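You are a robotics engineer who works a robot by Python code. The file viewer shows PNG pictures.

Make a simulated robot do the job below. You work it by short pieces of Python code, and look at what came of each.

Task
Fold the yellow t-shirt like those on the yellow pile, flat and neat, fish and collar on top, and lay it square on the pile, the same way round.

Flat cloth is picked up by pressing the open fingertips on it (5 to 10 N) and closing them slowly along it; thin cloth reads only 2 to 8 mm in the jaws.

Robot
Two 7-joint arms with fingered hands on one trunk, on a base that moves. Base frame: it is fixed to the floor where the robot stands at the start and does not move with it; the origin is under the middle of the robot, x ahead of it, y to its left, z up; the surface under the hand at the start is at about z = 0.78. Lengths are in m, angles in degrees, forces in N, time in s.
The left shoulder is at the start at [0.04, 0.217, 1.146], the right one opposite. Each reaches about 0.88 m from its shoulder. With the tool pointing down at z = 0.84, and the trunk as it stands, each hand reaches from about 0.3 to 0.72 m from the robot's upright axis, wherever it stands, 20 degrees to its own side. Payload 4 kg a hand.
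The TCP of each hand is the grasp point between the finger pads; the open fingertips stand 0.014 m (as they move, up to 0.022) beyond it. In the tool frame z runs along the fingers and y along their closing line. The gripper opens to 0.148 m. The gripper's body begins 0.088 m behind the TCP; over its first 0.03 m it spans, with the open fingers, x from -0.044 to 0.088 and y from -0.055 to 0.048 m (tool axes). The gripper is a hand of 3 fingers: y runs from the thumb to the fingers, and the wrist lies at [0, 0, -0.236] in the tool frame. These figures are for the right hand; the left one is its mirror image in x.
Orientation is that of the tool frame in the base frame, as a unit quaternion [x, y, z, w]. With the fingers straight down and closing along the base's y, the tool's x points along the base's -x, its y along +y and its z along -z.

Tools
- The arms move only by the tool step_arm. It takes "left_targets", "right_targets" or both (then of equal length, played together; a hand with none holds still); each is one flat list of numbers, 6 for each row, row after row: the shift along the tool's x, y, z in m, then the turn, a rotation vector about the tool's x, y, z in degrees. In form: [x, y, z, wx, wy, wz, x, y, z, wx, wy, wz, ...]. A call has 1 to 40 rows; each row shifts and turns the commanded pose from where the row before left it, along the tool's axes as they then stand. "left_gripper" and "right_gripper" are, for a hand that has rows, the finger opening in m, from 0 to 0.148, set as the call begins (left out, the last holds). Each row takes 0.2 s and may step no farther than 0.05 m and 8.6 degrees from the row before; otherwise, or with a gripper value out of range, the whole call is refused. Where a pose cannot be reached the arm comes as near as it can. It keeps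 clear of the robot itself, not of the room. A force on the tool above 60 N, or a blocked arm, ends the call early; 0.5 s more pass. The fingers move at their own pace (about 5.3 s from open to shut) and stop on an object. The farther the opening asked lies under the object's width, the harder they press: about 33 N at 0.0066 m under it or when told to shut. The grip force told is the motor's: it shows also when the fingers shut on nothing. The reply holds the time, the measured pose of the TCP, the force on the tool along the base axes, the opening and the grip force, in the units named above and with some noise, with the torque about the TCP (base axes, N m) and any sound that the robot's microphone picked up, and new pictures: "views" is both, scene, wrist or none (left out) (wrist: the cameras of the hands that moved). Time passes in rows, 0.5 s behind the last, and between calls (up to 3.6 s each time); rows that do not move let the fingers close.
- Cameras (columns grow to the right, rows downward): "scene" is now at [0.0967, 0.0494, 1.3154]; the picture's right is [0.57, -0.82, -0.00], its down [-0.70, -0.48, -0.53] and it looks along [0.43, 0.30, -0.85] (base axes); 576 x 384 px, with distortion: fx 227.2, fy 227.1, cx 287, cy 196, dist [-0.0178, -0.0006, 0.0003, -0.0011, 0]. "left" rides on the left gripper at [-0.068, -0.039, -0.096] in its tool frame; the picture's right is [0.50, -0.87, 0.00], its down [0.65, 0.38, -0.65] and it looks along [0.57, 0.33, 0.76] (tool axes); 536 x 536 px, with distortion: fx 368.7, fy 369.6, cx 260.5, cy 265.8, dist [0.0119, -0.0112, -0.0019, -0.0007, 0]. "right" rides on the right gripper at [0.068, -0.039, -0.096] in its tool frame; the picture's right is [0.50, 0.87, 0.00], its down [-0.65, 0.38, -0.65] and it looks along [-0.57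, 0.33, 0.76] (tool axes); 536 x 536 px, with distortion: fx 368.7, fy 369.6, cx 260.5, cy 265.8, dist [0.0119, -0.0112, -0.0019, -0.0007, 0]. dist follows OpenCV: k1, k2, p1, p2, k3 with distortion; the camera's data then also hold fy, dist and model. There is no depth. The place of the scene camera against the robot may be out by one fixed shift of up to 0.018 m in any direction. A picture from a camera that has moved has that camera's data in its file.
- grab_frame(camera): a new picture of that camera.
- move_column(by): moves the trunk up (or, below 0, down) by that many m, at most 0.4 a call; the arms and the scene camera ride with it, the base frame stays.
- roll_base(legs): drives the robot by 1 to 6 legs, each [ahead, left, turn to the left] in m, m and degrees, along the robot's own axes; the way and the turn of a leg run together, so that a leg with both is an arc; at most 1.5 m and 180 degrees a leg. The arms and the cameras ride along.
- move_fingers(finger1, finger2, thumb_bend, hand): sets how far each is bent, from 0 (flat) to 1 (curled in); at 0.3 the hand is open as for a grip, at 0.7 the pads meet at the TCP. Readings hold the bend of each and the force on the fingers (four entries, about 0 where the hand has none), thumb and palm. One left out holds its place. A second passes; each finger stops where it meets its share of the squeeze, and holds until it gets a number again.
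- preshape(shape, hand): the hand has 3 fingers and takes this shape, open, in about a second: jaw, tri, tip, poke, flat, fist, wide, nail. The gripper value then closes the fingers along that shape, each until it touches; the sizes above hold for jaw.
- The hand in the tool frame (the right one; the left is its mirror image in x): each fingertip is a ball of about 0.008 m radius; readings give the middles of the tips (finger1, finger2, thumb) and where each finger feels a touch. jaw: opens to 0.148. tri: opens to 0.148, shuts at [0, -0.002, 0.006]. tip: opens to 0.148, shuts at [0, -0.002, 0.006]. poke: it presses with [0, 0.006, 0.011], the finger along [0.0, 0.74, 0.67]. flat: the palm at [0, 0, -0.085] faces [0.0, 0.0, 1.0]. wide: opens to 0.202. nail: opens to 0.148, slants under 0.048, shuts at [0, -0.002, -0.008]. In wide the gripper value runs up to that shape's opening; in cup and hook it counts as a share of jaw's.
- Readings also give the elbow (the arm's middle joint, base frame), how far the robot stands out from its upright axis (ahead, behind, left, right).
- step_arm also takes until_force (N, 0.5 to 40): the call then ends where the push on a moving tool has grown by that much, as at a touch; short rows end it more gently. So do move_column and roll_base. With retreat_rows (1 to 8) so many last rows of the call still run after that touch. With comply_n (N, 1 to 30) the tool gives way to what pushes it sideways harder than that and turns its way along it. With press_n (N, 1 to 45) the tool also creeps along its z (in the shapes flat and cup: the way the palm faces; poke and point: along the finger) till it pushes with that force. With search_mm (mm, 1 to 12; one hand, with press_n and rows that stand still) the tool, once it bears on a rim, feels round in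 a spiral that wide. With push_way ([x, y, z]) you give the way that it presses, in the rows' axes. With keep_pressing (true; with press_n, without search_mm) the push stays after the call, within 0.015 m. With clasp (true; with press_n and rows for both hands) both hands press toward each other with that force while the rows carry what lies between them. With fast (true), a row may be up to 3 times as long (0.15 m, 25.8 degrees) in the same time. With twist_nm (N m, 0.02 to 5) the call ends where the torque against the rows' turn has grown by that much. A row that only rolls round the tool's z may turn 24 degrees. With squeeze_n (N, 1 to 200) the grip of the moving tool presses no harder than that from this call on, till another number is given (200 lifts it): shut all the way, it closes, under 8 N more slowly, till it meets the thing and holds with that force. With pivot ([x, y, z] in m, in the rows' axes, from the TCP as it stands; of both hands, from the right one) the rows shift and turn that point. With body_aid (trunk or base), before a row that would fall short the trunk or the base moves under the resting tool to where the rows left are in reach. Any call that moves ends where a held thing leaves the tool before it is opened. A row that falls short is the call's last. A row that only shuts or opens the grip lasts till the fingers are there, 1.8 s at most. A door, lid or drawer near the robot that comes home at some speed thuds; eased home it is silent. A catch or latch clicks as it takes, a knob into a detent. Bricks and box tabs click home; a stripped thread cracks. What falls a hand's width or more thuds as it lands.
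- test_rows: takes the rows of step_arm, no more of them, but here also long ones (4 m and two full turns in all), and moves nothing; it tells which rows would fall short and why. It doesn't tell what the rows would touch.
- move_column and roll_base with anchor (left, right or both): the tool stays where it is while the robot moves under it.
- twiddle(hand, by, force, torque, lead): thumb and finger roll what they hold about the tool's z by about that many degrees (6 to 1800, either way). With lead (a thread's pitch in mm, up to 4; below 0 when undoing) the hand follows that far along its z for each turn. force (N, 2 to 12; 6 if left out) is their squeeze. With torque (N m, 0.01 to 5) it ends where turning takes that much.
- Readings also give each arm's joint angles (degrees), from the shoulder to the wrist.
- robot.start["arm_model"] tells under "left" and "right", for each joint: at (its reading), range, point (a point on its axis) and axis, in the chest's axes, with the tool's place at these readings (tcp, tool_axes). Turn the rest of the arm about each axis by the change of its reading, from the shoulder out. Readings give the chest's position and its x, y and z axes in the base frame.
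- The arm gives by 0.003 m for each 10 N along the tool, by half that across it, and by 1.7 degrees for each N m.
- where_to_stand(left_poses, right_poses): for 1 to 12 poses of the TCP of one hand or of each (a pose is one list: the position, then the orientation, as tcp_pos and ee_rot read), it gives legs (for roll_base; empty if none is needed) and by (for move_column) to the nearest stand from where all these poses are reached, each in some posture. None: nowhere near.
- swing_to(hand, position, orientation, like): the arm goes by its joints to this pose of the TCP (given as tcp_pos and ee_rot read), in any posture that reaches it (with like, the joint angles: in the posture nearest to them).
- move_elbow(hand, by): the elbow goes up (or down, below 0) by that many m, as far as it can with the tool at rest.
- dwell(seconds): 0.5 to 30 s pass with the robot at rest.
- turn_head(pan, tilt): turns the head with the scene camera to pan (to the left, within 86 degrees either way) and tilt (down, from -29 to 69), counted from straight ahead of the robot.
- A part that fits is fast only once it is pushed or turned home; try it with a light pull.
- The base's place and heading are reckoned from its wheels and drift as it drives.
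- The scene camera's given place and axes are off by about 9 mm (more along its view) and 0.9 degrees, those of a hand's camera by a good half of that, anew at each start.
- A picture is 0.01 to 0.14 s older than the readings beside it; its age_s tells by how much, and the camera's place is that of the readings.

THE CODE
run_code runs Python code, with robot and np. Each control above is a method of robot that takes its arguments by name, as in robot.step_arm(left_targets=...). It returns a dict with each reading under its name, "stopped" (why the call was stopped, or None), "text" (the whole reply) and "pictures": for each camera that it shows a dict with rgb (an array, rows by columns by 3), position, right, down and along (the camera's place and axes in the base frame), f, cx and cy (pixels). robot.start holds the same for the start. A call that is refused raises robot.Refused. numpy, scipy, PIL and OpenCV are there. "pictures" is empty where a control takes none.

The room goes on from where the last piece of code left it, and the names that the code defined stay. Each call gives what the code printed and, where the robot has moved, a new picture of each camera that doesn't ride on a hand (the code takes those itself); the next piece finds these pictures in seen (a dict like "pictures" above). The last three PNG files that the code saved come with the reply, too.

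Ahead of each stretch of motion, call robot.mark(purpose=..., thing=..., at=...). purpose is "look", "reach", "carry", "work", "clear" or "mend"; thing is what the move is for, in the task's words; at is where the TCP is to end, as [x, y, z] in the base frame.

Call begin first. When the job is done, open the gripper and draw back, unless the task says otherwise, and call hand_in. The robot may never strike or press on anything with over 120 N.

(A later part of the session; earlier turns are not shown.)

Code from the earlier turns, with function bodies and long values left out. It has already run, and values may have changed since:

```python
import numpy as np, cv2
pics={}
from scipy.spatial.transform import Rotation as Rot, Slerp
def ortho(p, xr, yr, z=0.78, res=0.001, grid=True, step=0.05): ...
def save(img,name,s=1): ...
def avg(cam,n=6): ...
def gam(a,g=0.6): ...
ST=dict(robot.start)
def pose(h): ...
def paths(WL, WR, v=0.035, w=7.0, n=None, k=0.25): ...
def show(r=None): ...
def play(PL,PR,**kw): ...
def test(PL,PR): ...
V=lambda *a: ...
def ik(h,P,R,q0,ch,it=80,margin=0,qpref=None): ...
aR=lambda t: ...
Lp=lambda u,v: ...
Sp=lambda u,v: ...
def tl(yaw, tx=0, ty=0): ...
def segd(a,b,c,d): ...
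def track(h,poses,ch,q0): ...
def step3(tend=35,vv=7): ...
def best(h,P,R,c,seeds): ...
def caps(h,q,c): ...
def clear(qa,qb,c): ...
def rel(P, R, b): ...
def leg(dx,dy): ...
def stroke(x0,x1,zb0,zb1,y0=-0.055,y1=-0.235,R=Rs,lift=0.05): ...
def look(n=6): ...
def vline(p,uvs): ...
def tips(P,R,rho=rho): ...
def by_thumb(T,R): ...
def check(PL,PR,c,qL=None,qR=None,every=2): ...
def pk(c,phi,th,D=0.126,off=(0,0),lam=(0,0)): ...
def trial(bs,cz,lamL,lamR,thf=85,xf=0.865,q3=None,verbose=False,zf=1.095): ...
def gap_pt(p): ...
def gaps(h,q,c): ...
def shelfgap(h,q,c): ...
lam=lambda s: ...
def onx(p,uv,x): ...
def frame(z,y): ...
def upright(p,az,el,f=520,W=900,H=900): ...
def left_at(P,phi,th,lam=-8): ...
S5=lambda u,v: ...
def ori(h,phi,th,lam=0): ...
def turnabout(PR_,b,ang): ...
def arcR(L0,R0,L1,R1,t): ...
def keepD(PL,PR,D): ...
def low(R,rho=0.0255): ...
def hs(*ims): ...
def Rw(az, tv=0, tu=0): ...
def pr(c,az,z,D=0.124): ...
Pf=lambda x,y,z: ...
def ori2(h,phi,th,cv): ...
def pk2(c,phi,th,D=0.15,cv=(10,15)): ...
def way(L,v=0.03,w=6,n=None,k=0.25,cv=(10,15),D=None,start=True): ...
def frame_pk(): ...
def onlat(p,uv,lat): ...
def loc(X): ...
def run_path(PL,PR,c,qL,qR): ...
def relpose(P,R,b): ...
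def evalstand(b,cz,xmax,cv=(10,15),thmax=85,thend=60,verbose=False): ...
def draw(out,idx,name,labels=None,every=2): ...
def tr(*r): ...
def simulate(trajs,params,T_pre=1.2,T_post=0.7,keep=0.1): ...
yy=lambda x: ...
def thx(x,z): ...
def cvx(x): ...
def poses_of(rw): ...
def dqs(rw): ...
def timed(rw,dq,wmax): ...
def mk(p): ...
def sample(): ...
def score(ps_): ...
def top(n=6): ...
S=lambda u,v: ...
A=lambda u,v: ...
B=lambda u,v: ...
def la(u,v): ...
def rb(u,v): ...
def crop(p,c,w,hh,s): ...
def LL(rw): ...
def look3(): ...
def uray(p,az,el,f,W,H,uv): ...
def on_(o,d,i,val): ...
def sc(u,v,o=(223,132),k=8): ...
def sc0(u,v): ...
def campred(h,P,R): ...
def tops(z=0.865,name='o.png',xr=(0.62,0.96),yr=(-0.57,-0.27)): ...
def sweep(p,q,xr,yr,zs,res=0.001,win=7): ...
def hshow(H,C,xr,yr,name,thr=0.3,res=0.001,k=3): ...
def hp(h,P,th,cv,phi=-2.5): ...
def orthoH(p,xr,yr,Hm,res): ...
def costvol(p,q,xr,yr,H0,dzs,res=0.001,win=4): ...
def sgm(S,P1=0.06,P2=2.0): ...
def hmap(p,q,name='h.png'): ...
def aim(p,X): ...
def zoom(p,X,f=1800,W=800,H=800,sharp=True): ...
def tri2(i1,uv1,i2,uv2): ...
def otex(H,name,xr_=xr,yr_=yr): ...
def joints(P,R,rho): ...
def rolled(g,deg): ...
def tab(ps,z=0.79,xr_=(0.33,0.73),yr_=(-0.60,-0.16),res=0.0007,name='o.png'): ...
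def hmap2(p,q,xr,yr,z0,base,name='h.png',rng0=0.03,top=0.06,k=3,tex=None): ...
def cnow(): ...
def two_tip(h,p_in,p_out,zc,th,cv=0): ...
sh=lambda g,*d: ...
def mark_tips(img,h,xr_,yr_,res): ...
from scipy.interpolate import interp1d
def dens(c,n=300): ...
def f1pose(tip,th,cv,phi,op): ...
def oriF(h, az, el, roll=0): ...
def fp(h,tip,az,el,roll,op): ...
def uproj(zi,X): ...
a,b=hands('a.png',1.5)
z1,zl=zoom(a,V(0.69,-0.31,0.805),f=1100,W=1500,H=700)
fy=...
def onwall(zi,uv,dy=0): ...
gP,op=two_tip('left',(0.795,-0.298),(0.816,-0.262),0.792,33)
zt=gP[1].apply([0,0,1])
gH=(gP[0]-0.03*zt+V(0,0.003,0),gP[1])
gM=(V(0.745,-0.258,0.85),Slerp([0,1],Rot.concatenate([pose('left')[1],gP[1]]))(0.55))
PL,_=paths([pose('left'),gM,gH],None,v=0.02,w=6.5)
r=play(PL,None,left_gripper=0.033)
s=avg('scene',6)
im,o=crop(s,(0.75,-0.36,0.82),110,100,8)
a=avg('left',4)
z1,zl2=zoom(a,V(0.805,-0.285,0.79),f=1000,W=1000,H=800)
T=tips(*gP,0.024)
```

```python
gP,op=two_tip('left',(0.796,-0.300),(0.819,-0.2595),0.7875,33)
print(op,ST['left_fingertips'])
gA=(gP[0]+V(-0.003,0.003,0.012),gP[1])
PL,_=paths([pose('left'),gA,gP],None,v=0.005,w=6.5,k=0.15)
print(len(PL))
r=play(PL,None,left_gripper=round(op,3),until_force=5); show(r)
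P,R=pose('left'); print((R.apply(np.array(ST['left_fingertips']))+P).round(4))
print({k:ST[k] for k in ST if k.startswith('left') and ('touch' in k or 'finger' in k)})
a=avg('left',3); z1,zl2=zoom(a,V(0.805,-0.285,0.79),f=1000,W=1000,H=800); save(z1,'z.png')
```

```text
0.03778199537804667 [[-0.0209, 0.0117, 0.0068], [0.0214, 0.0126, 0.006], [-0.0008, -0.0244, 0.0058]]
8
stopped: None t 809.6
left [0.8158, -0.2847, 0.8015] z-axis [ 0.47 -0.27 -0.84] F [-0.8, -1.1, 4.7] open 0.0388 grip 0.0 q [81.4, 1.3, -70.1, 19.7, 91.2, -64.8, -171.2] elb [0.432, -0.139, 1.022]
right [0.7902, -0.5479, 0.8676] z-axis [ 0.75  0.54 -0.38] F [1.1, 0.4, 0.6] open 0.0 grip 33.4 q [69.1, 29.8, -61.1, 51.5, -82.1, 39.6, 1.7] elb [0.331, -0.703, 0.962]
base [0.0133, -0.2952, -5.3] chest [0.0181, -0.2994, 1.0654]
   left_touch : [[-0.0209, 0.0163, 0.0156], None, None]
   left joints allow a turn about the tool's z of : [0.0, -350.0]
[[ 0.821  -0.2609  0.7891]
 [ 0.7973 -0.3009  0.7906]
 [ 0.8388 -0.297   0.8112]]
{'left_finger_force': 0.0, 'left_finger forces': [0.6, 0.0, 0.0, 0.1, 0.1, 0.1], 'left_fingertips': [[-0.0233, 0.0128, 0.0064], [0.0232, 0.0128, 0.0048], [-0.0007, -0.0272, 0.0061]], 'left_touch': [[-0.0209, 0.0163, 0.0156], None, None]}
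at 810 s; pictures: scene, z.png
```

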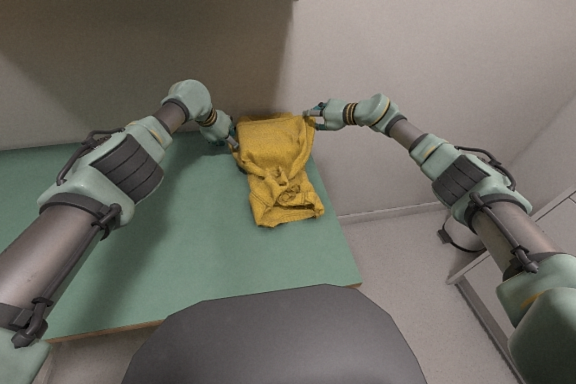

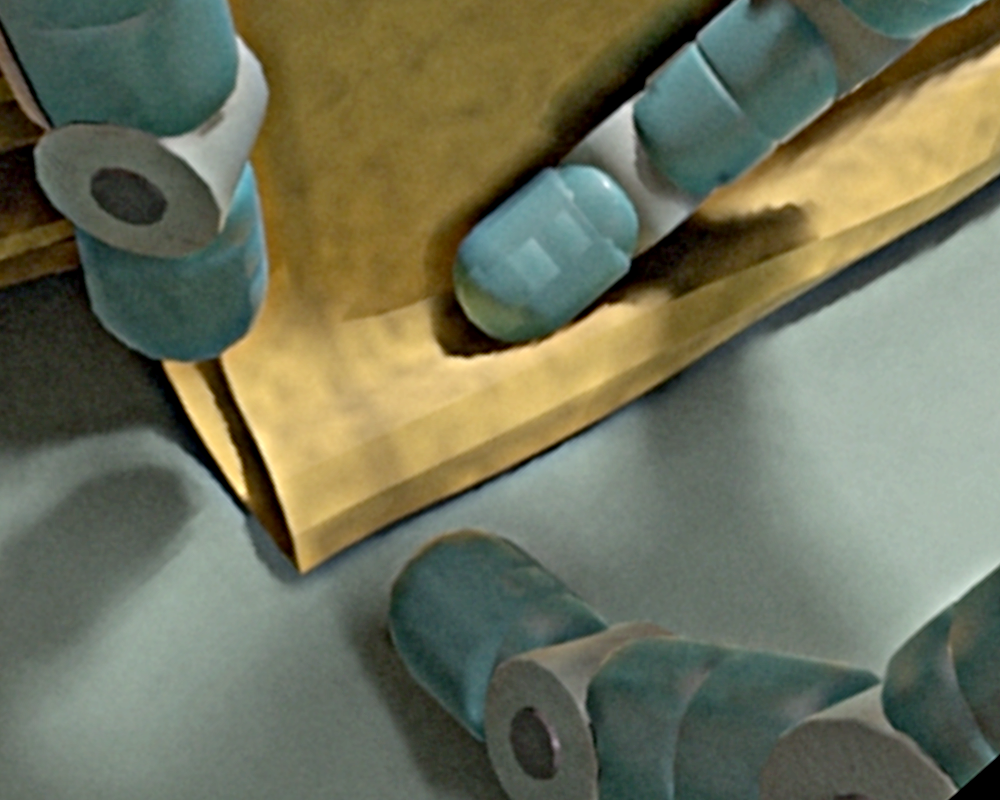

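```python
P,R=pose('left')
p2=V(0.7995,-0.2965,0.7888)
Pf=p2-R.apply([0.007,0.004,0.006]); print(Pf)
PL=[(P+(Pf-P)*min(1,(i+1)/7),R) for i in range(11)]
r=play(PL,None,left_gripper=0.0); show(r)
print({k:ST[k] for k in ST if k.startswith('left') and ('touch' in k or 'finger' in k or 'bend' in k)})
a=avg('left',2); z1,zl2=zoom(a,V(0.805,-0.29,0.795),f=1000,W=1000,H=800); save(z1,'z.png')
```

```text
[ 0.80304249 -0.2904398   0.795992  ]
stopped: None t 813.0
left [0.8029, -0.2885, 0.7971] z-axis [ 0.48 -0.27 -0.84] F [0.7, -0.1, 5.8] open 0.0 grip 33.2 q [79.3, 7.0, -72.8, 34.9, 87.7, -66.4, -159.5] elb [0.433, -0.103, 1.007]
right [0.7902, -0.5469, 0.868] z-axis [ 0.75  0.54 -0.38] F [0.8, 0.3, 0.3] open 0.0 grip 33.1 q [69.2, 29.7, -61.1, 51.6, -82.1, 39.5, 1.8] elb [0.331, -0.703, 0.962]
base [0.0134, -0.2952, -5.3] chest [0.018, -0.299, 1.0654]
   left_mean force : [0.23, -0.14, 6.71]
   right_mean force : [1.04, 0.51, 0.42]
   left joints allow a turn about the tool's z of : [10.0, -330.0]
{'left_finger_force': 33.2, 'left_bend': [0.7, 0.71, 0.7], 'left_finger forces': [0.0, 0.1, 0.0, 0.0, 0.0, 0.0], 'left_fingertips': [[-0.0048, 0.0025, 0.0069], [0.0046, 0.0023, 0.0071], [-0.0005, -0.006, 0.008]], 'left_touch': [[-0.0209, 0.0163, 0.0156], None, None]}
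at 813 s; pictures: scene, z.png
```

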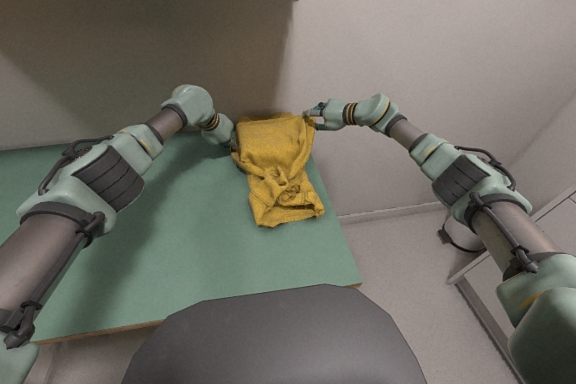

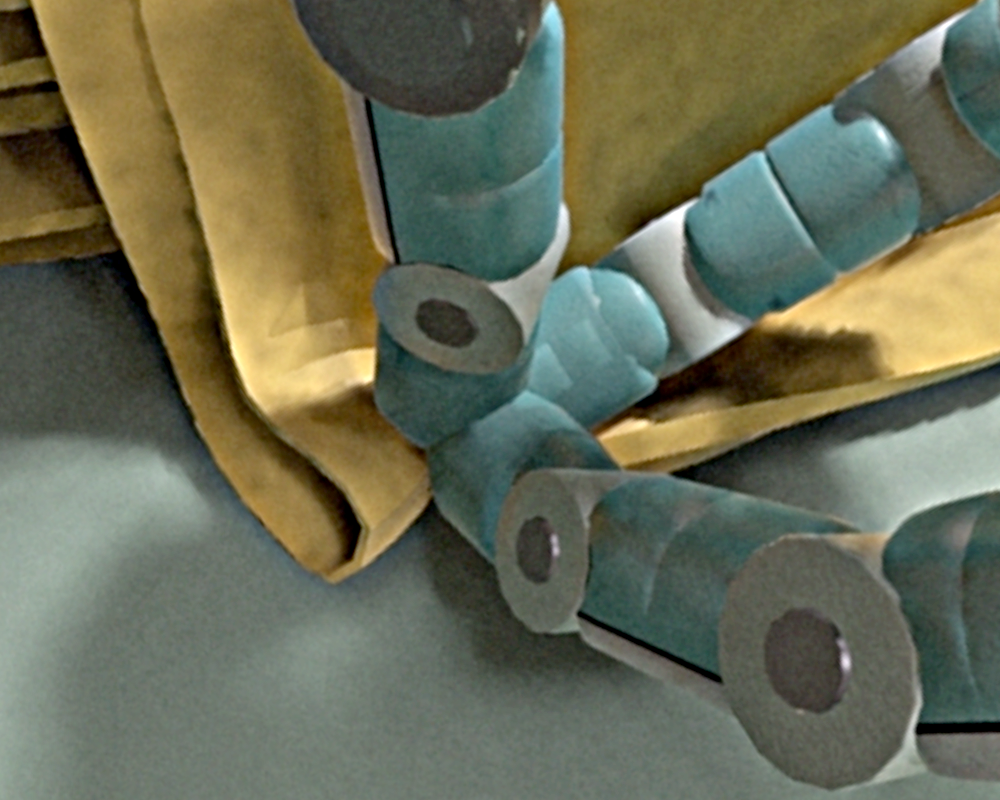

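```python
g=pose('left')
PL,_=paths([g,sh(g,-0.002,0.004,0.025)],None,v=0.008)
r=play(PL,None); show(r)
a=avg('left',2); z1,zl2=zoom(a,V(0.805,-0.29,0.80),f=1000,W=1000,H=800); save(z1,'z.png')
print(ST['left_fingertips'])
```

```text
stopped: None t 816.3
left [0.7993, -0.2842, 0.8198] z-axis [ 0.48 -0.27 -0.84] F [-0.5, -1.2, 1.0] open 0.0 grip 2.8 q [80.8, 9.4, -72.7, 40.0, 88.5, -70.1, -155.5] elb [0.435, -0.088, 1.017]
right [0.7904, -0.5472, 0.8678] z-axis [ 0.75  0.54 -0.38] F [0.9, 0.4, 0.3] open 0.0 grip 32.9 q [69.2, 29.8, -61.1, 51.7, -82.1, 39.5, 2.0] elb [0.331, -0.704, 0.962]
base [0.0134, -0.2952, -5.3] chest [0.0187, -0.2991, 1.0654]
   left joints allow a turn about the tool's z of : [10.0, -330.0]
[[-0.006, 0.0039, 0.0073], [0.0062, 0.0042, 0.0064], [-0.0001, -0.007, 0.0069]]
at 816 s; pictures: scene, z.png
```

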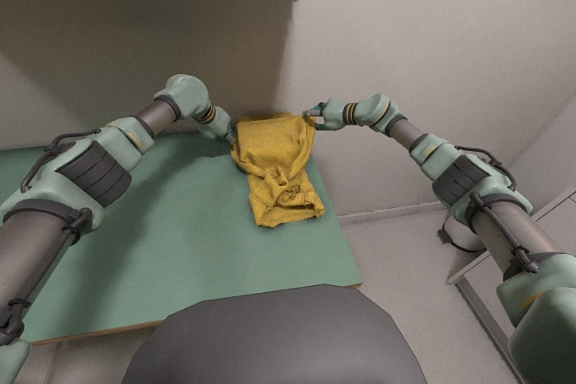

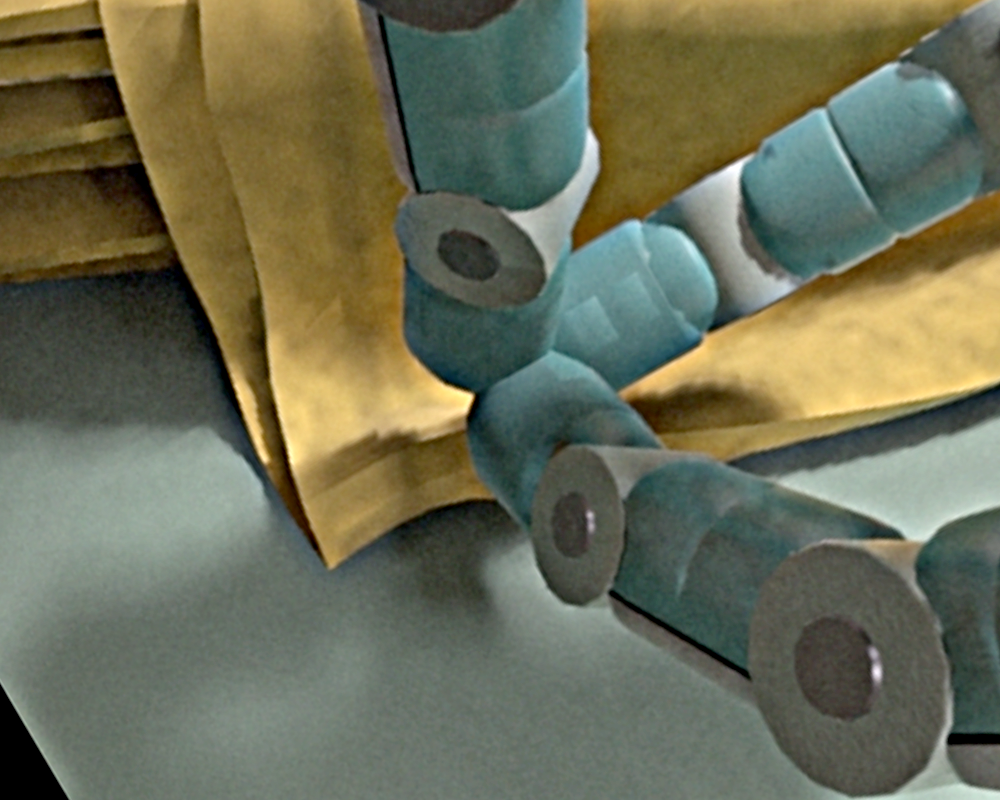

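```python
s=avg('scene',8); im,o=crop(s,(0.78,-0.32,0.81),70,60,12); save(im,'s.png')
a=avg('left',5); z1,zl3=zoom(a,V(0.805,-0.29,0.80),f=1000,W=1000,H=800)
for x in np.arange(0.76,0.861,0.02):
    for y in np.arange(-0.32,-0.239,0.02):
        u=uproj(zl3,V(x,y,0.783))[0]; cv2.circle(z1,(int(u[0]),int(u[1])),2,(0,0,255),-1); cv2.putText(z1,f'{x:.2f},{y:.2f}',(int(u[0])+3,int(u[1])),0,0.35,(0,0,255),1)
save(z1,'z.png'); pics['k15']=(s,a,b)
print(r['text'][:1500])
```

```text
time: 816.3
left_tcp_pos: [0.7993, -0.2842, 0.8198]
left_ee_rot: [-0.482, 0.829, -0.246, 0.144]
left_contact_force: [-0.5, -1.2, 1.0]
left_torque: [0.27, -0.01, 0.12]
left_opening: 0.0
left_finger_force: 2.8
left_shape: jaw
left_bend: [0.7, 0.7, 0.7]
left_finger forces: [0.0, 0.0, 0.0, 0.1, 0.1, 0.0]
left_fingertips: [[-0.006, 0.0039, 0.0073], [0.0062, 0.0042, 0.0064], [-0.0001, -0.007, 0.0069]]
left_joint angles: [80.8, 9.4, -72.7, 40.0, 88.5, -70.1, -155.5]
left_elbow: [0.435, -0.088, 1.017]
right_tcp_pos: [0.7904, -0.5472, 0.8678]
right_ee_rot: [-0.452, 0.695, 0.029, 0.558]
right_contact_force: [0.9, 0.4, 0.3]
right_torque: [-0.06, 0.22, -0.01]
right_opening: 0.0
right_finger_force: 32.9
right_shape: jaw
right_bend: [0.71, 0.71, 0.7]
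right_finger forces: [0.0, 0.1, 0.0, 0.0, 0.0, 0.0]
right_fingertips: [[-0.0006, 0.0081, 0.0055], [-0.0066, -0.0031, 0.0056], [0.0007, -0.0075, 0.0075]]
right_joint angles: [69.2, 29.8, -61.1, 51.7, -82.1, 39.5, 2.0]
right_elbow: [0.331, -0.704, 0.962]
left joints allow a turn about the tool's z of: [10.0, -330.0]
trunk travel left (down, up): [-0.236, 0.269]
robot x, y, heading: [0.0134, -0.2952, -5.3]
stands out: [0.82, 0.28, 0.32, 0.45]
chest position: [0.0187, -0.2991, 1.0654]
chest axes: [[0.9958, -0.091, -0.0058], [0.091, 0.9959, 0.0007], [0.0057, -0.0012, 1.0]]
head pan, tilt: [-7.9, 48.1]
at 816 s; pictures: s.png, z.png
```

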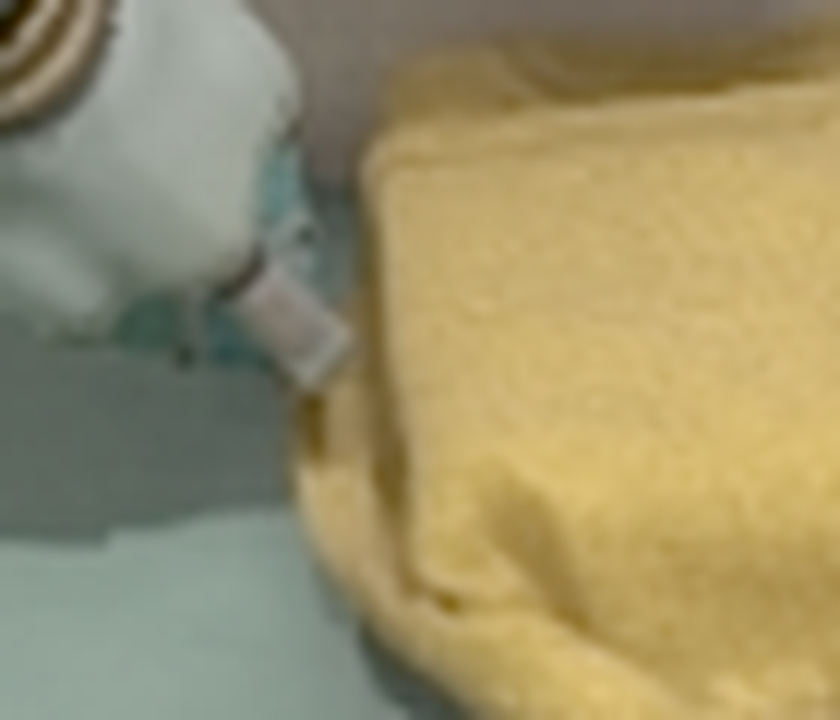

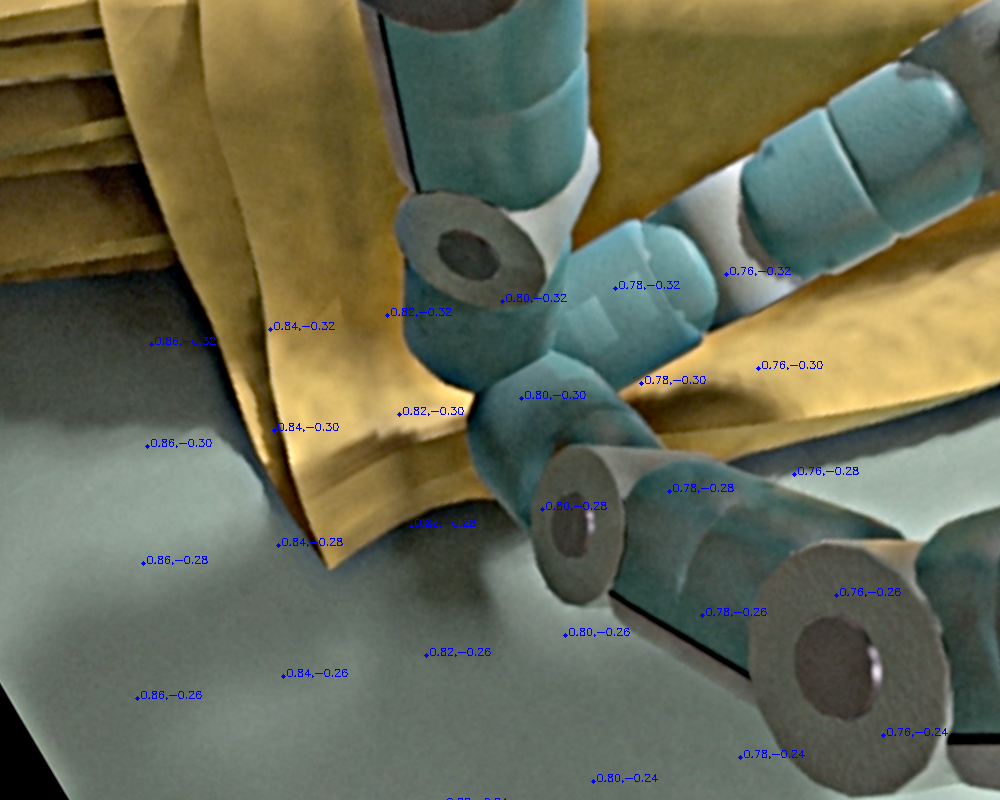

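```python
az,el,ro=-45,36,20
for tip,op in [((0.790,-0.268,0.7895),0.046),((0.796,-0.283,0.7895),0.040),((0.801,-0.294,0.7895),0.022),((0.804,-0.301,0.7905),0.0)]:
    g=fp('left',tip,az,el,ro,op); T=tips(*g,0.008+op/2)
    rho_=0.008+op/2
    pip=g[0]+g[1].apply(V(-0.866,0.5,0)*(0.5*rho_+0.038)+V(0,0,-0.04))
    q,e,_=ik('left',*g,ST['left_joint angles'],cnow(),margin=2)
    print(g[0].round(3),'f1',T[1].round(3),'f2',T[0].round(3),'th',T[2].round(3),'pip',pip.round(3),'e %.3f'%e,q.round())
# finger joints from the shut hand picture
P,R=pose('left')
for nm,uv in [('DIP f1',(572,524)),('PIP f1',(835,668))]:
    o_,d=uray(*zl3,uv); o_=R.inv().apply(o_-P); d=R.inv().apply(d)
    nrm=V(-0.5,-0.866,0); rad=V(-0.866,0.5,0)
    for off in (0.009,0.012):
        t=(off-o_@nrm)/(d@nrm); X=o_+t*d; print(nm,off,round(X@rad,4),round(X[2],4))
b=avg('right',2); save(gam(b['rgb']),'a.png',1.5)
```

```text
[ 0.806 -0.269  0.817] f1 [ 0.79  -0.268  0.79 ] f2 [ 0.805 -0.297  0.832] th [ 0.833 -0.253  0.817] pip [ 0.749 -0.238  0.799] e 0.000 [  70.   20.  -62.   49.   94.  -48. -112.]
[ 0.81  -0.284  0.814] f1 [ 0.796 -0.283  0.79 ] f2 [ 0.81  -0.309  0.828] th [ 0.835 -0.27   0.815] pip [ 0.755 -0.253  0.798] e 0.000 [  70.   17.  -62.   46.   94.  -47. -113.]
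[ 0.81  -0.293  0.807] f1 [ 0.801 -0.294  0.79 ] f2 [ 0.81  -0.312  0.816] th [ 0.828 -0.285  0.807] pip [ 0.757 -0.263  0.795] e 0.000 [  70.   16.  -63.   45.   93.  -46. -113.]
[ 0.806 -0.299  0.8  ] f1 [ 0.804 -0.301  0.79 ] f2 [ 0.808 -0.308  0.802] th [ 0.815 -0.297  0.798] pip [ 0.756 -0.27   0.792] e 0.000 [  69.   16.  -63.   46.   92.  -45. -112.]
DIP f1 0.009 0.024 -0.0131
DIP f1 0.012 0.0247 -0.0173
PIP f1 0.009 0.0398 -0.0439
PIP f1 0.012 0.0397 -0.0465
at 816 s; pictures: a.png
```

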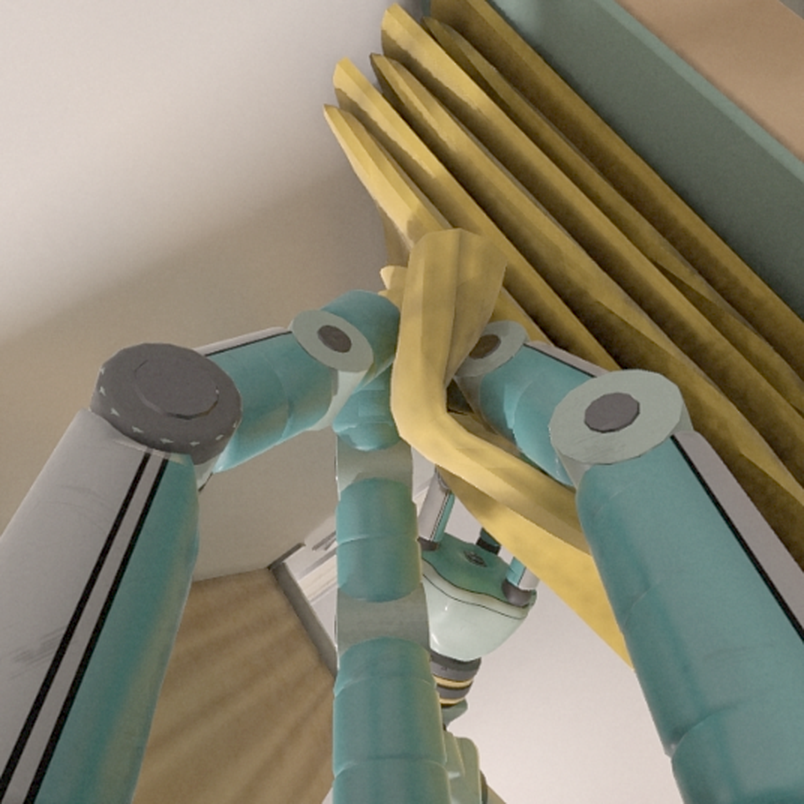

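```python
gS=fp('left',(0.789,-0.264,0.7898),-45,38,25,0.046)
gM=(V(0.800,-0.264,0.828),Slerp([0,1],Rot.concatenate([pose('left')[1],gS[1]]))(0.65))
PL,_=paths([pose('left'),gM,gS],None,v=0.01,w=7.5)
n0=len(PL)
for i,p in enumerate(PL):
    rho_=min(0.031,0.008+0.0028*(i+0.5))
    if i%3==0: print(tips(*p,rho_).round(3).tolist())
g2=fp('left',(0.797,-0.284,0.7898),-45,38,25,0.046)
PL+=paths([gS,g2],None,v=0.007)[0]
print(n0,len(PL),tips(*g2,0.031).round(3)); test(PL,None)
robot.mark(purpose='mend',thing='left hem corner of the yellow t-shirt',at=[float(x) for x in g2[0]])
r=play(PL,None,left_gripper=0.046); show(r)
a=avg('left',3); z1,zl2=zoom(a,V(0.805,-0.295,0.80),f=900,W=1000,H=800); save(z1,'z.png')
P,R=pose('left'); print((R.apply(np.array(ST['left_fingertips']))+P).round(4))
```

```text
[[0.795, -0.29, 0.814], [0.802, -0.275, 0.813], [0.809, -0.288, 0.821]]
[[0.79, -0.288, 0.821], [0.799, -0.259, 0.813], [0.817, -0.276, 0.831]]
[[0.791, -0.29, 0.83], [0.791, -0.251, 0.806], [0.826, -0.261, 0.834]]
[[0.799, -0.293, 0.836], [0.787, -0.257, 0.797], [0.831, -0.25, 0.827]]
[[0.809, -0.291, 0.832], [0.789, -0.264, 0.79], [0.834, -0.246, 0.814]]
13 17 [[ 0.817 -0.311  0.832]
 [ 0.797 -0.284  0.79 ]
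 [ 0.842 -0.266  0.814]]
every row is in reach
stopped: None t 820.1
left [0.8138, -0.2822, 0.8154] z-axis [ 0.55 -0.56 -0.62] F [-0.9, -0.5, 3.3] open 0.0452 grip 0.0 q [71.1, 16.2, -60.1, 45.1, 92.7, -51.5, -105.6] elb [0.421, -0.041, 0.964]
right [0.7904, -0.5468, 0.8678] z-axis [ 0.75  0.54 -0.38] F [0.7, -0.2, 0.3] open 0.0 grip 33.2 q [69.2, 29.8, -61.1, 51.6, -82.1, 39.5, 1.9] elb [0.331, -0.703, 0.962]
base [0.0134, -0.2952, -5.3] chest [0.0184, -0.2988, 1.0654]
   left_touch : [[-0.0471, 0.0235, -0.0043], None, None]
   left joints allow a turn about the tool's z of : [60.0, -280.0]
[[ 0.7965 -0.283   0.791 ]
 [ 0.8164 -0.3093  0.8318]
 [ 0.8403 -0.2653  0.8134]]
at 820 s; pictures: scene, z.png
```

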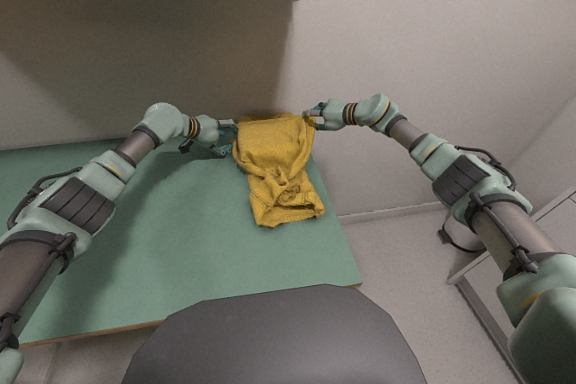

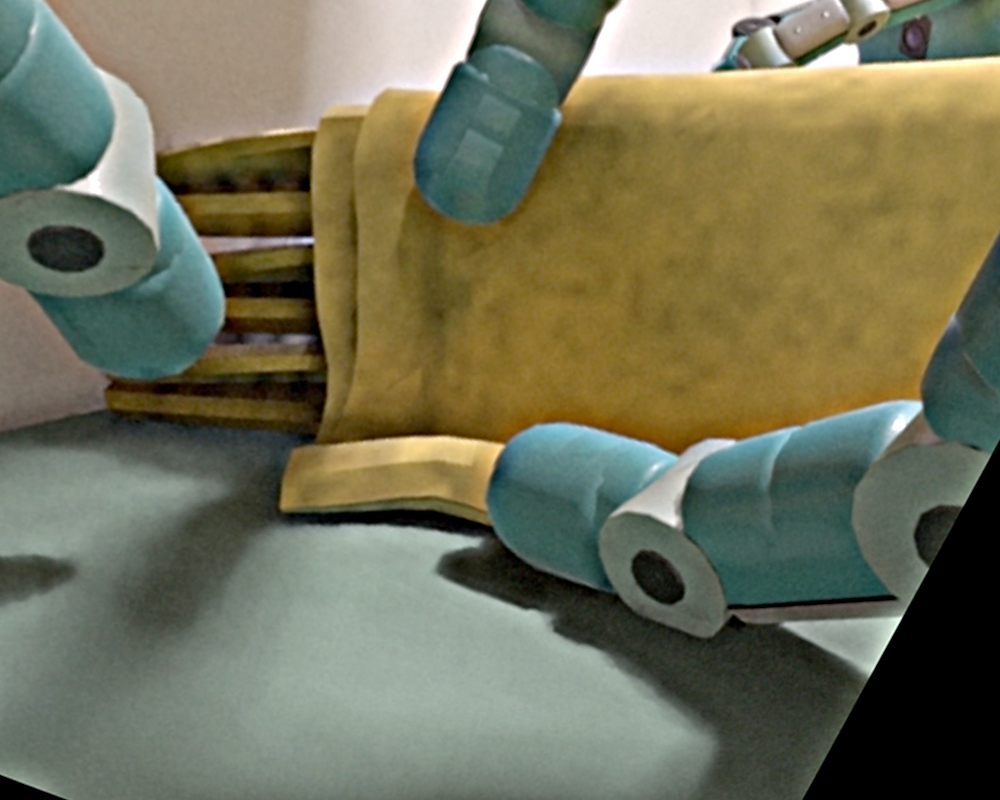

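```python
PL=[]
n=9
for i in range(1,n+1):
    f=i/n; op=0.0452*(1-f); el=38+5*f
    g=fp('left',(0.797+0.007*f,-0.29,0.791-0.0005*f),-45,el,25,op)
    y2=tips(*g,0.008+op/2)[0][1]; yt=-0.3095-0.0075*min(1,f/0.4)
    PL.append(sh(g,0,yt-y2,0))
print([tips(*p,0.008+0.0226*(1-(i+1)/n)).round(3).tolist() for i,p in enumerate(PL)][::2])
PL+=[PL[-1]]*4
r=play(PL,None,left_gripper=0.0); show(r)
a=avg('left',2); z1,zl2=zoom(a,V(0.805,-0.305,0.80),f=900,W=1000,H=800); save(z1,'z.png')
print(ST['left_fingertips'])
```

```text
[[[0.816, -0.312, 0.829], [0.798, -0.287, 0.791], [0.838, -0.271, 0.813]], [[0.815, -0.316, 0.821], [0.799, -0.295, 0.791], [0.833, -0.283, 0.808]], [[0.813, -0.317, 0.814], [0.801, -0.301, 0.791], [0.827, -0.291, 0.804]], [[0.812, -0.317, 0.807], [0.802, -0.305, 0.791], [0.822, -0.298, 0.8]], [[0.81, -0.317, 0.801], [0.804, -0.309, 0.791], [0.816, -0.305, 0.796]]]
stopped: None t 824.1
left [0.8073, -0.3081, 0.7994] z-axis [ 0.52 -0.52 -0.68] F [0.2, 0.9, 3.1] open 0.0 grip 33.3 q [72.3, 11.9, -62.5, 41.5, 90.2, -53.8, -101.9] elb [0.425, -0.069, 0.969]
right [0.7904, -0.547, 0.8679] z-axis [ 0.75  0.54 -0.38] F [0.3, 0.1, 0.2] open 0.0 grip 32.7 q [69.2, 29.8, -61.1, 51.7, -82.1, 39.5, 1.9] elb [0.331, -0.704, 0.962]
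base [0.0134, -0.2952, -5.3] chest [0.0185, -0.2988, 1.0654]
   left_mean force : [0.05, 1.08, 4.02]
   right_mean force : [0.62, 0.15, 0.4]
   left joints allow a turn about the tool's z of : [60.0, -280.0]
[[-0.0035, 0.0033, 0.0067], [0.0071, 0.0012, 0.0069], [0.0004, -0.0048, 0.0073]]
at 824 s; pictures: scene, z.png
```

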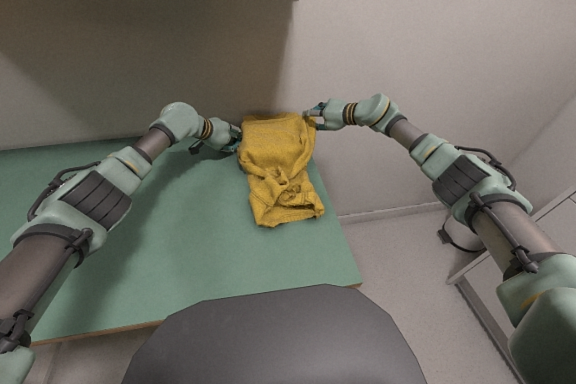

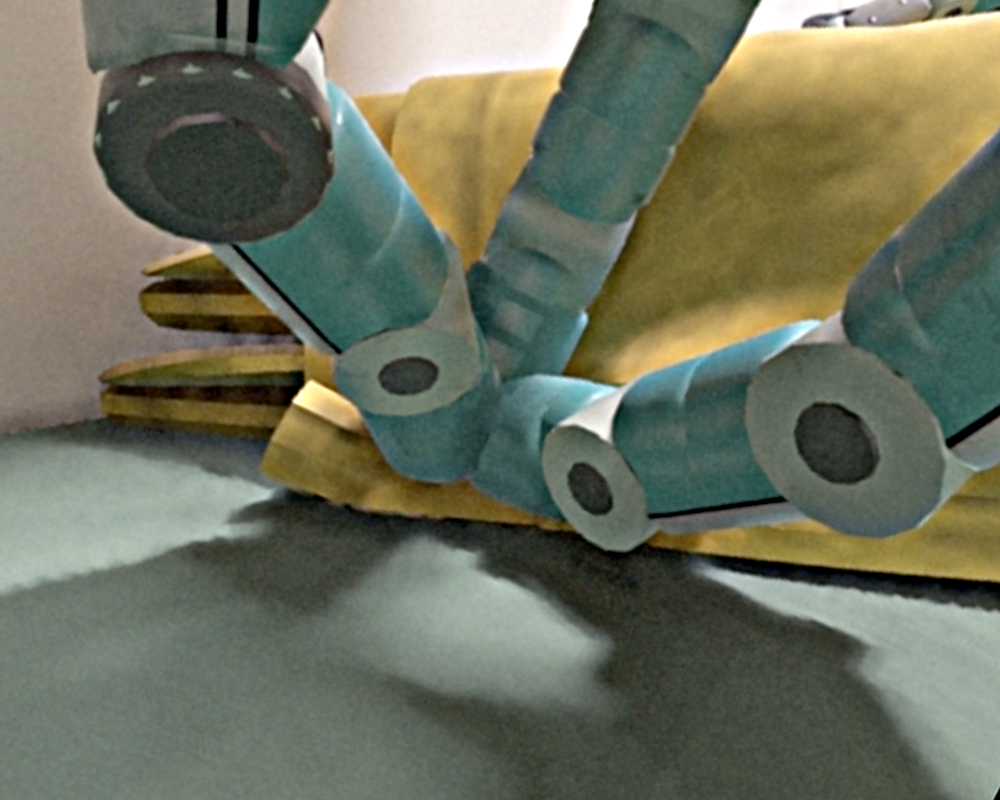

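```python
g=pose('left')
PL,_=paths([g,sh(g,-0.006,0.022,0.022)],None,v=0.008)
r=play(PL,None); show(r)
a=avg('left',3); z1,zl2=zoom(a,V(0.805,-0.31,0.805),f=900,W=1000,H=800); save(z1,'z.png')
s=avg('scene',6); im,o=crop(s,(0.75,-0.38,0.82),110,100,8); save(im,'s.png')
print(ST['left_fingertips']); pics['k16']=(s,a,b)
```

```text
stopped: None t 829.6
left [0.8012, -0.2864, 0.8211] z-axis [ 0.52 -0.52 -0.68] F [-0.5, -1.7, 1.3] open 0.0 grip 7.0 q [73.5, 17.1, -65.0, 49.0, 91.7, -55.7, -97.1] elb [0.424, -0.036, 0.978]
right [0.7904, -0.5472, 0.8678] z-axis [ 0.75  0.54 -0.38] F [0.7, 0.3, 0.4] open 0.0 grip 32.8 q [69.1, 29.7, -61.0, 51.6, -82.0, 39.5, 1.7] elb [0.331, -0.703, 0.963]
base [0.0134, -0.2952, -5.3] chest [0.0186, -0.2989, 1.0665]
   left joints allow a turn about the tool's z of : [70.0, -270.0]
[[-0.0058, 0.0057, 0.0066], [0.0084, 0.0043, 0.0077], [-0.0005, -0.0072, 0.0072]]
at 831 s; pictures: scene, z.png, s.png
```

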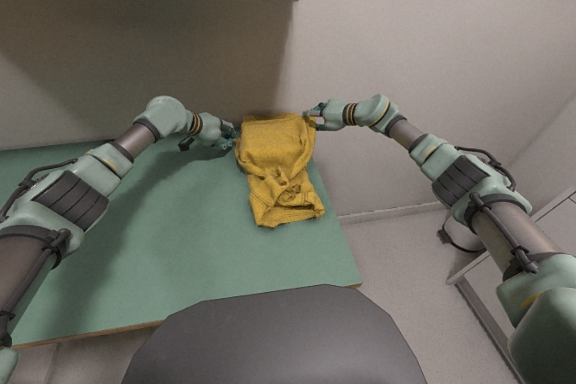

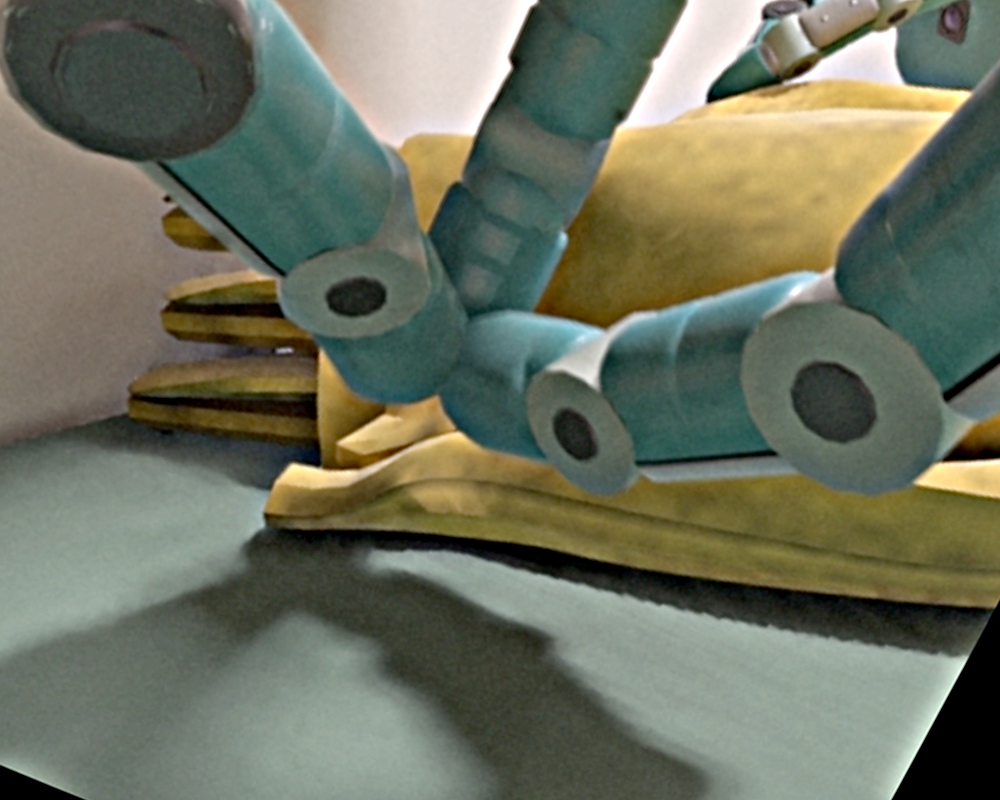

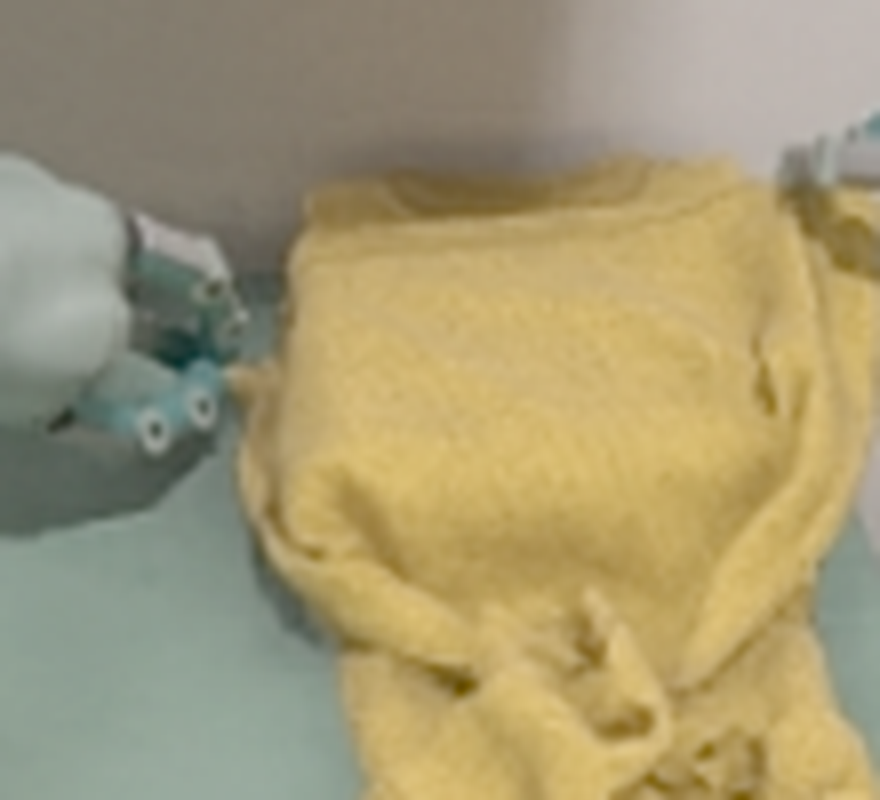

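```python
ims=[]
for k in ('k14','k16'):
    im,o=crop(pics[k][0],(0.78,-0.40,0.82),110,70,9); ims.append(im); print(o,pics[k][0]['position'])
save(np.vstack(ims),'s.png')
b=avg('right',3)
save(np.hstack([gam(pics['k11'][2]['rgb']),gam(b['rgb'])]),'a.png',1.5)
print(pics['k11'][2]['position'],b['position'])
```

```text
(210, 102) [ 0.1364 -0.3238  1.253 ]
(210, 102) [ 0.1363 -0.3235  1.2523]
[ 0.7459 -0.6632  0.8679] [ 0.7458 -0.6625  0.8682]
at 831 s; pictures: s.png, a.png
```

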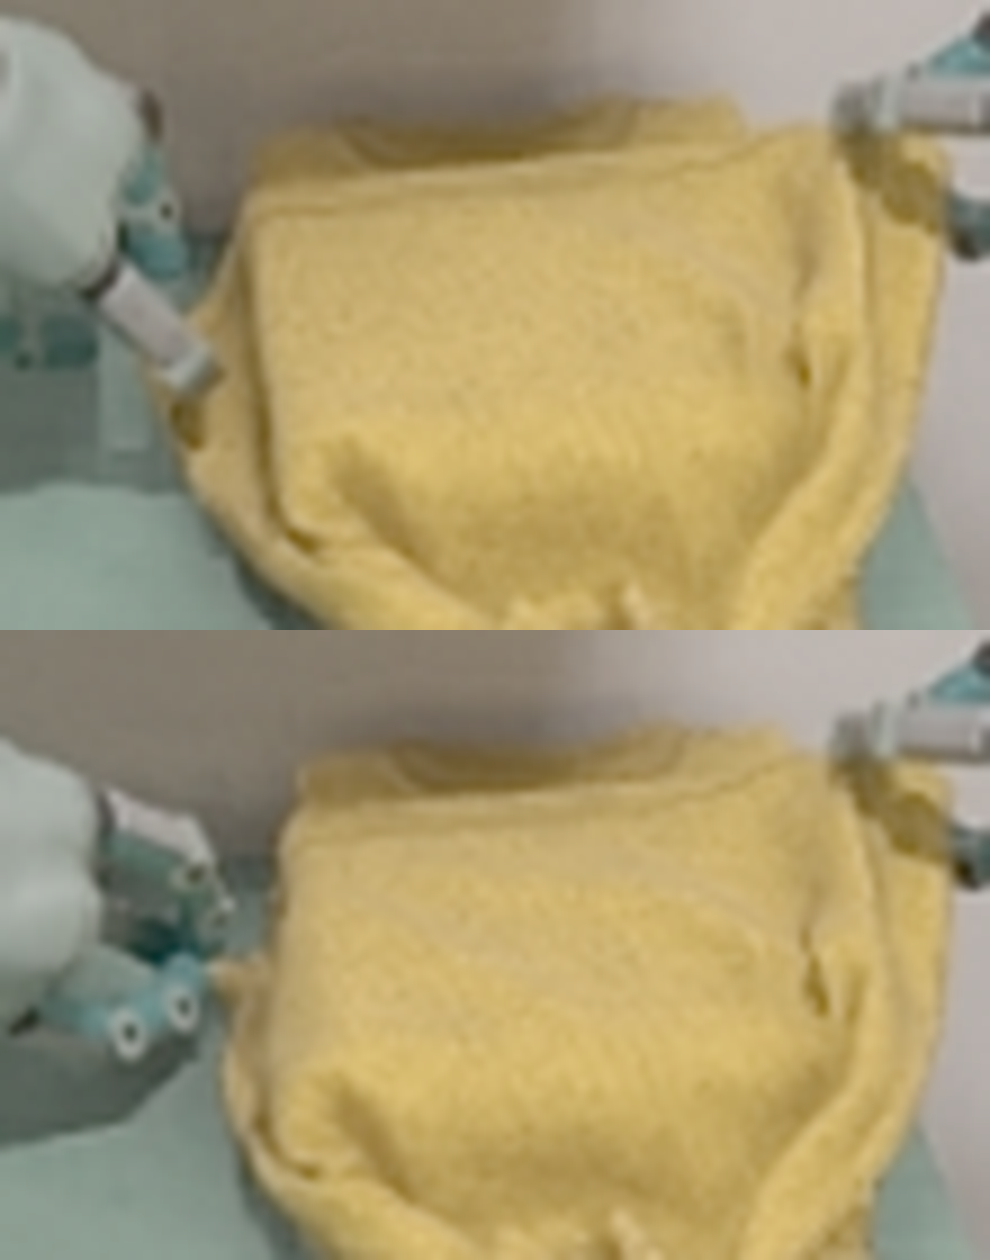

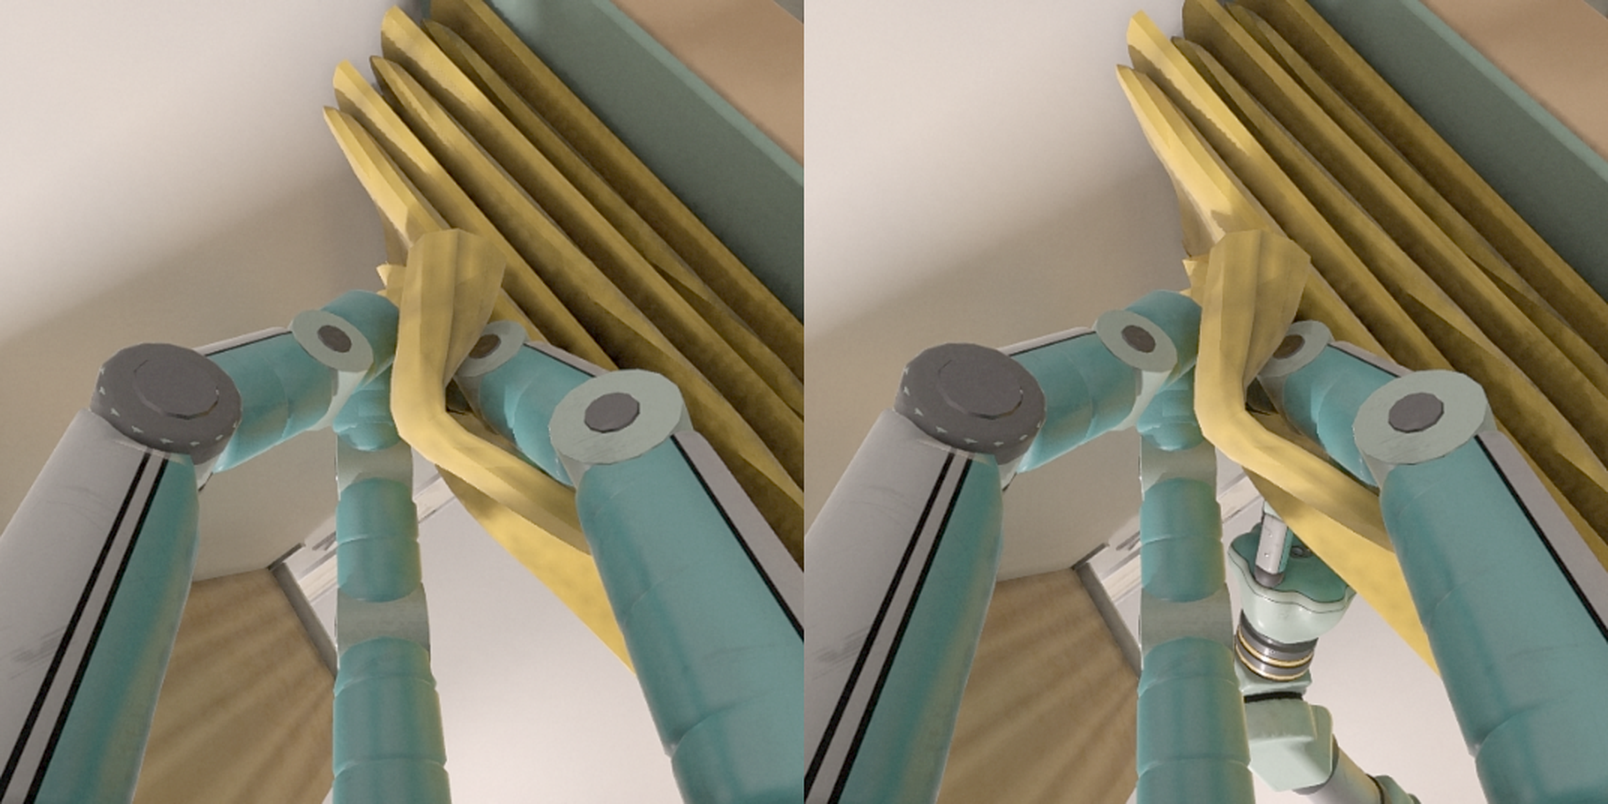

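```python
g1=fp('left',(0.662,-0.278,0.795),-55,28,0,0.09)
g0=(V(0.745,-0.262,0.838),oriF('left',-50,35,12))
PL,_=paths([pose('left'),g0,g1],None,v=0.012,w=6.5)
print(len(PL))
for i,p in enumerate(PL):
    rho_=min(0.053,0.008+0.0028*(i+0.5))
    if i%2==0: print(tips(*p,rho_).round(3).tolist())
test(PL,None)
```

```text
15
[[0.8, -0.294, 0.824], [0.794, -0.285, 0.812], [0.808, -0.281, 0.819]]
[[0.786, -0.289, 0.833], [0.777, -0.275, 0.813], [0.799, -0.268, 0.826]]
[[0.763, -0.285, 0.842], [0.755, -0.263, 0.815], [0.784, -0.257, 0.834]]
[[0.738, -0.286, 0.849], [0.733, -0.258, 0.814], [0.769, -0.253, 0.842]]
[[0.713, -0.293, 0.854], [0.711, -0.259, 0.811], [0.753, -0.256, 0.848]]
[[0.686, -0.305, 0.859], [0.69, -0.265, 0.808], [0.736, -0.264, 0.854]]
[[0.663, -0.32, 0.861], [0.673, -0.274, 0.804], [0.722, -0.276, 0.859]]
[[0.648, -0.332, 0.863], [0.663, -0.28, 0.799], [0.717, -0.284, 0.863]]
every row is in reach
at 831 s; pictures: scene
```

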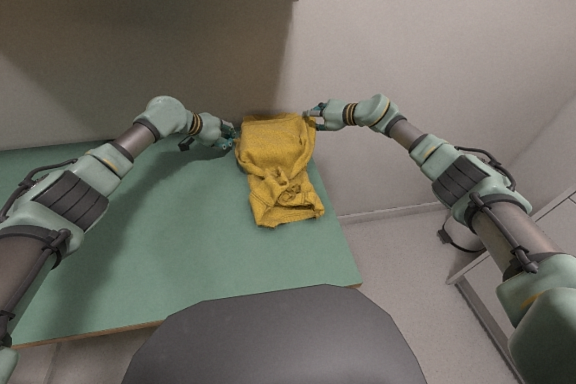

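```python
robot.mark(purpose='mend',thing='left side seam of the yellow t-shirt',at=[float(x) for x in g1[0]])
r=play(PL,None,left_gripper=0.09); show(r)
a=avg('left',6); z1,zl=zoom(a,V(0.67,-0.325,0.805),f=900,W=1400,H=800); save(gam(z1,0.85),'z.png')
s=avg('scene',6); im=ortho(s,(0.56,0.92),(-0.45,-0.20),z=0.80,res=0.0004,step=0.02); save(gam(np.array(im)),'o.png')
pics['k17']=(s,a,b); print(a['position'])
```

```text
stopped: None t 835.2
left [0.6742, -0.2948, 0.8449] z-axis [ 0.51 -0.72 -0.47] F [-0.2, -2.0, 1.6] open 0.0915 grip 0.0 q [59.7, 36.0, -61.2, 92.7, 79.3, -44.1, -110.8] elb [0.364, 0.082, 0.923]
right [0.7903, -0.5467, 0.8679] z-axis [ 0.75  0.54 -0.38] F [0.5, -0.2, 0.4] open 0.0 grip 33.0 q [69.1, 29.7, -61.0, 51.4, -82.0, 39.5, 1.6] elb [0.331, -0.703, 0.963]
base [0.0134, -0.2952, -5.3] chest [0.0181, -0.2985, 1.0665]
   left joints allow a turn about the tool's z of : [60.0, -290.0]
[ 0.6712 -0.1718  0.8557]
at 837 s; pictures: scene, z.png, o.png
```

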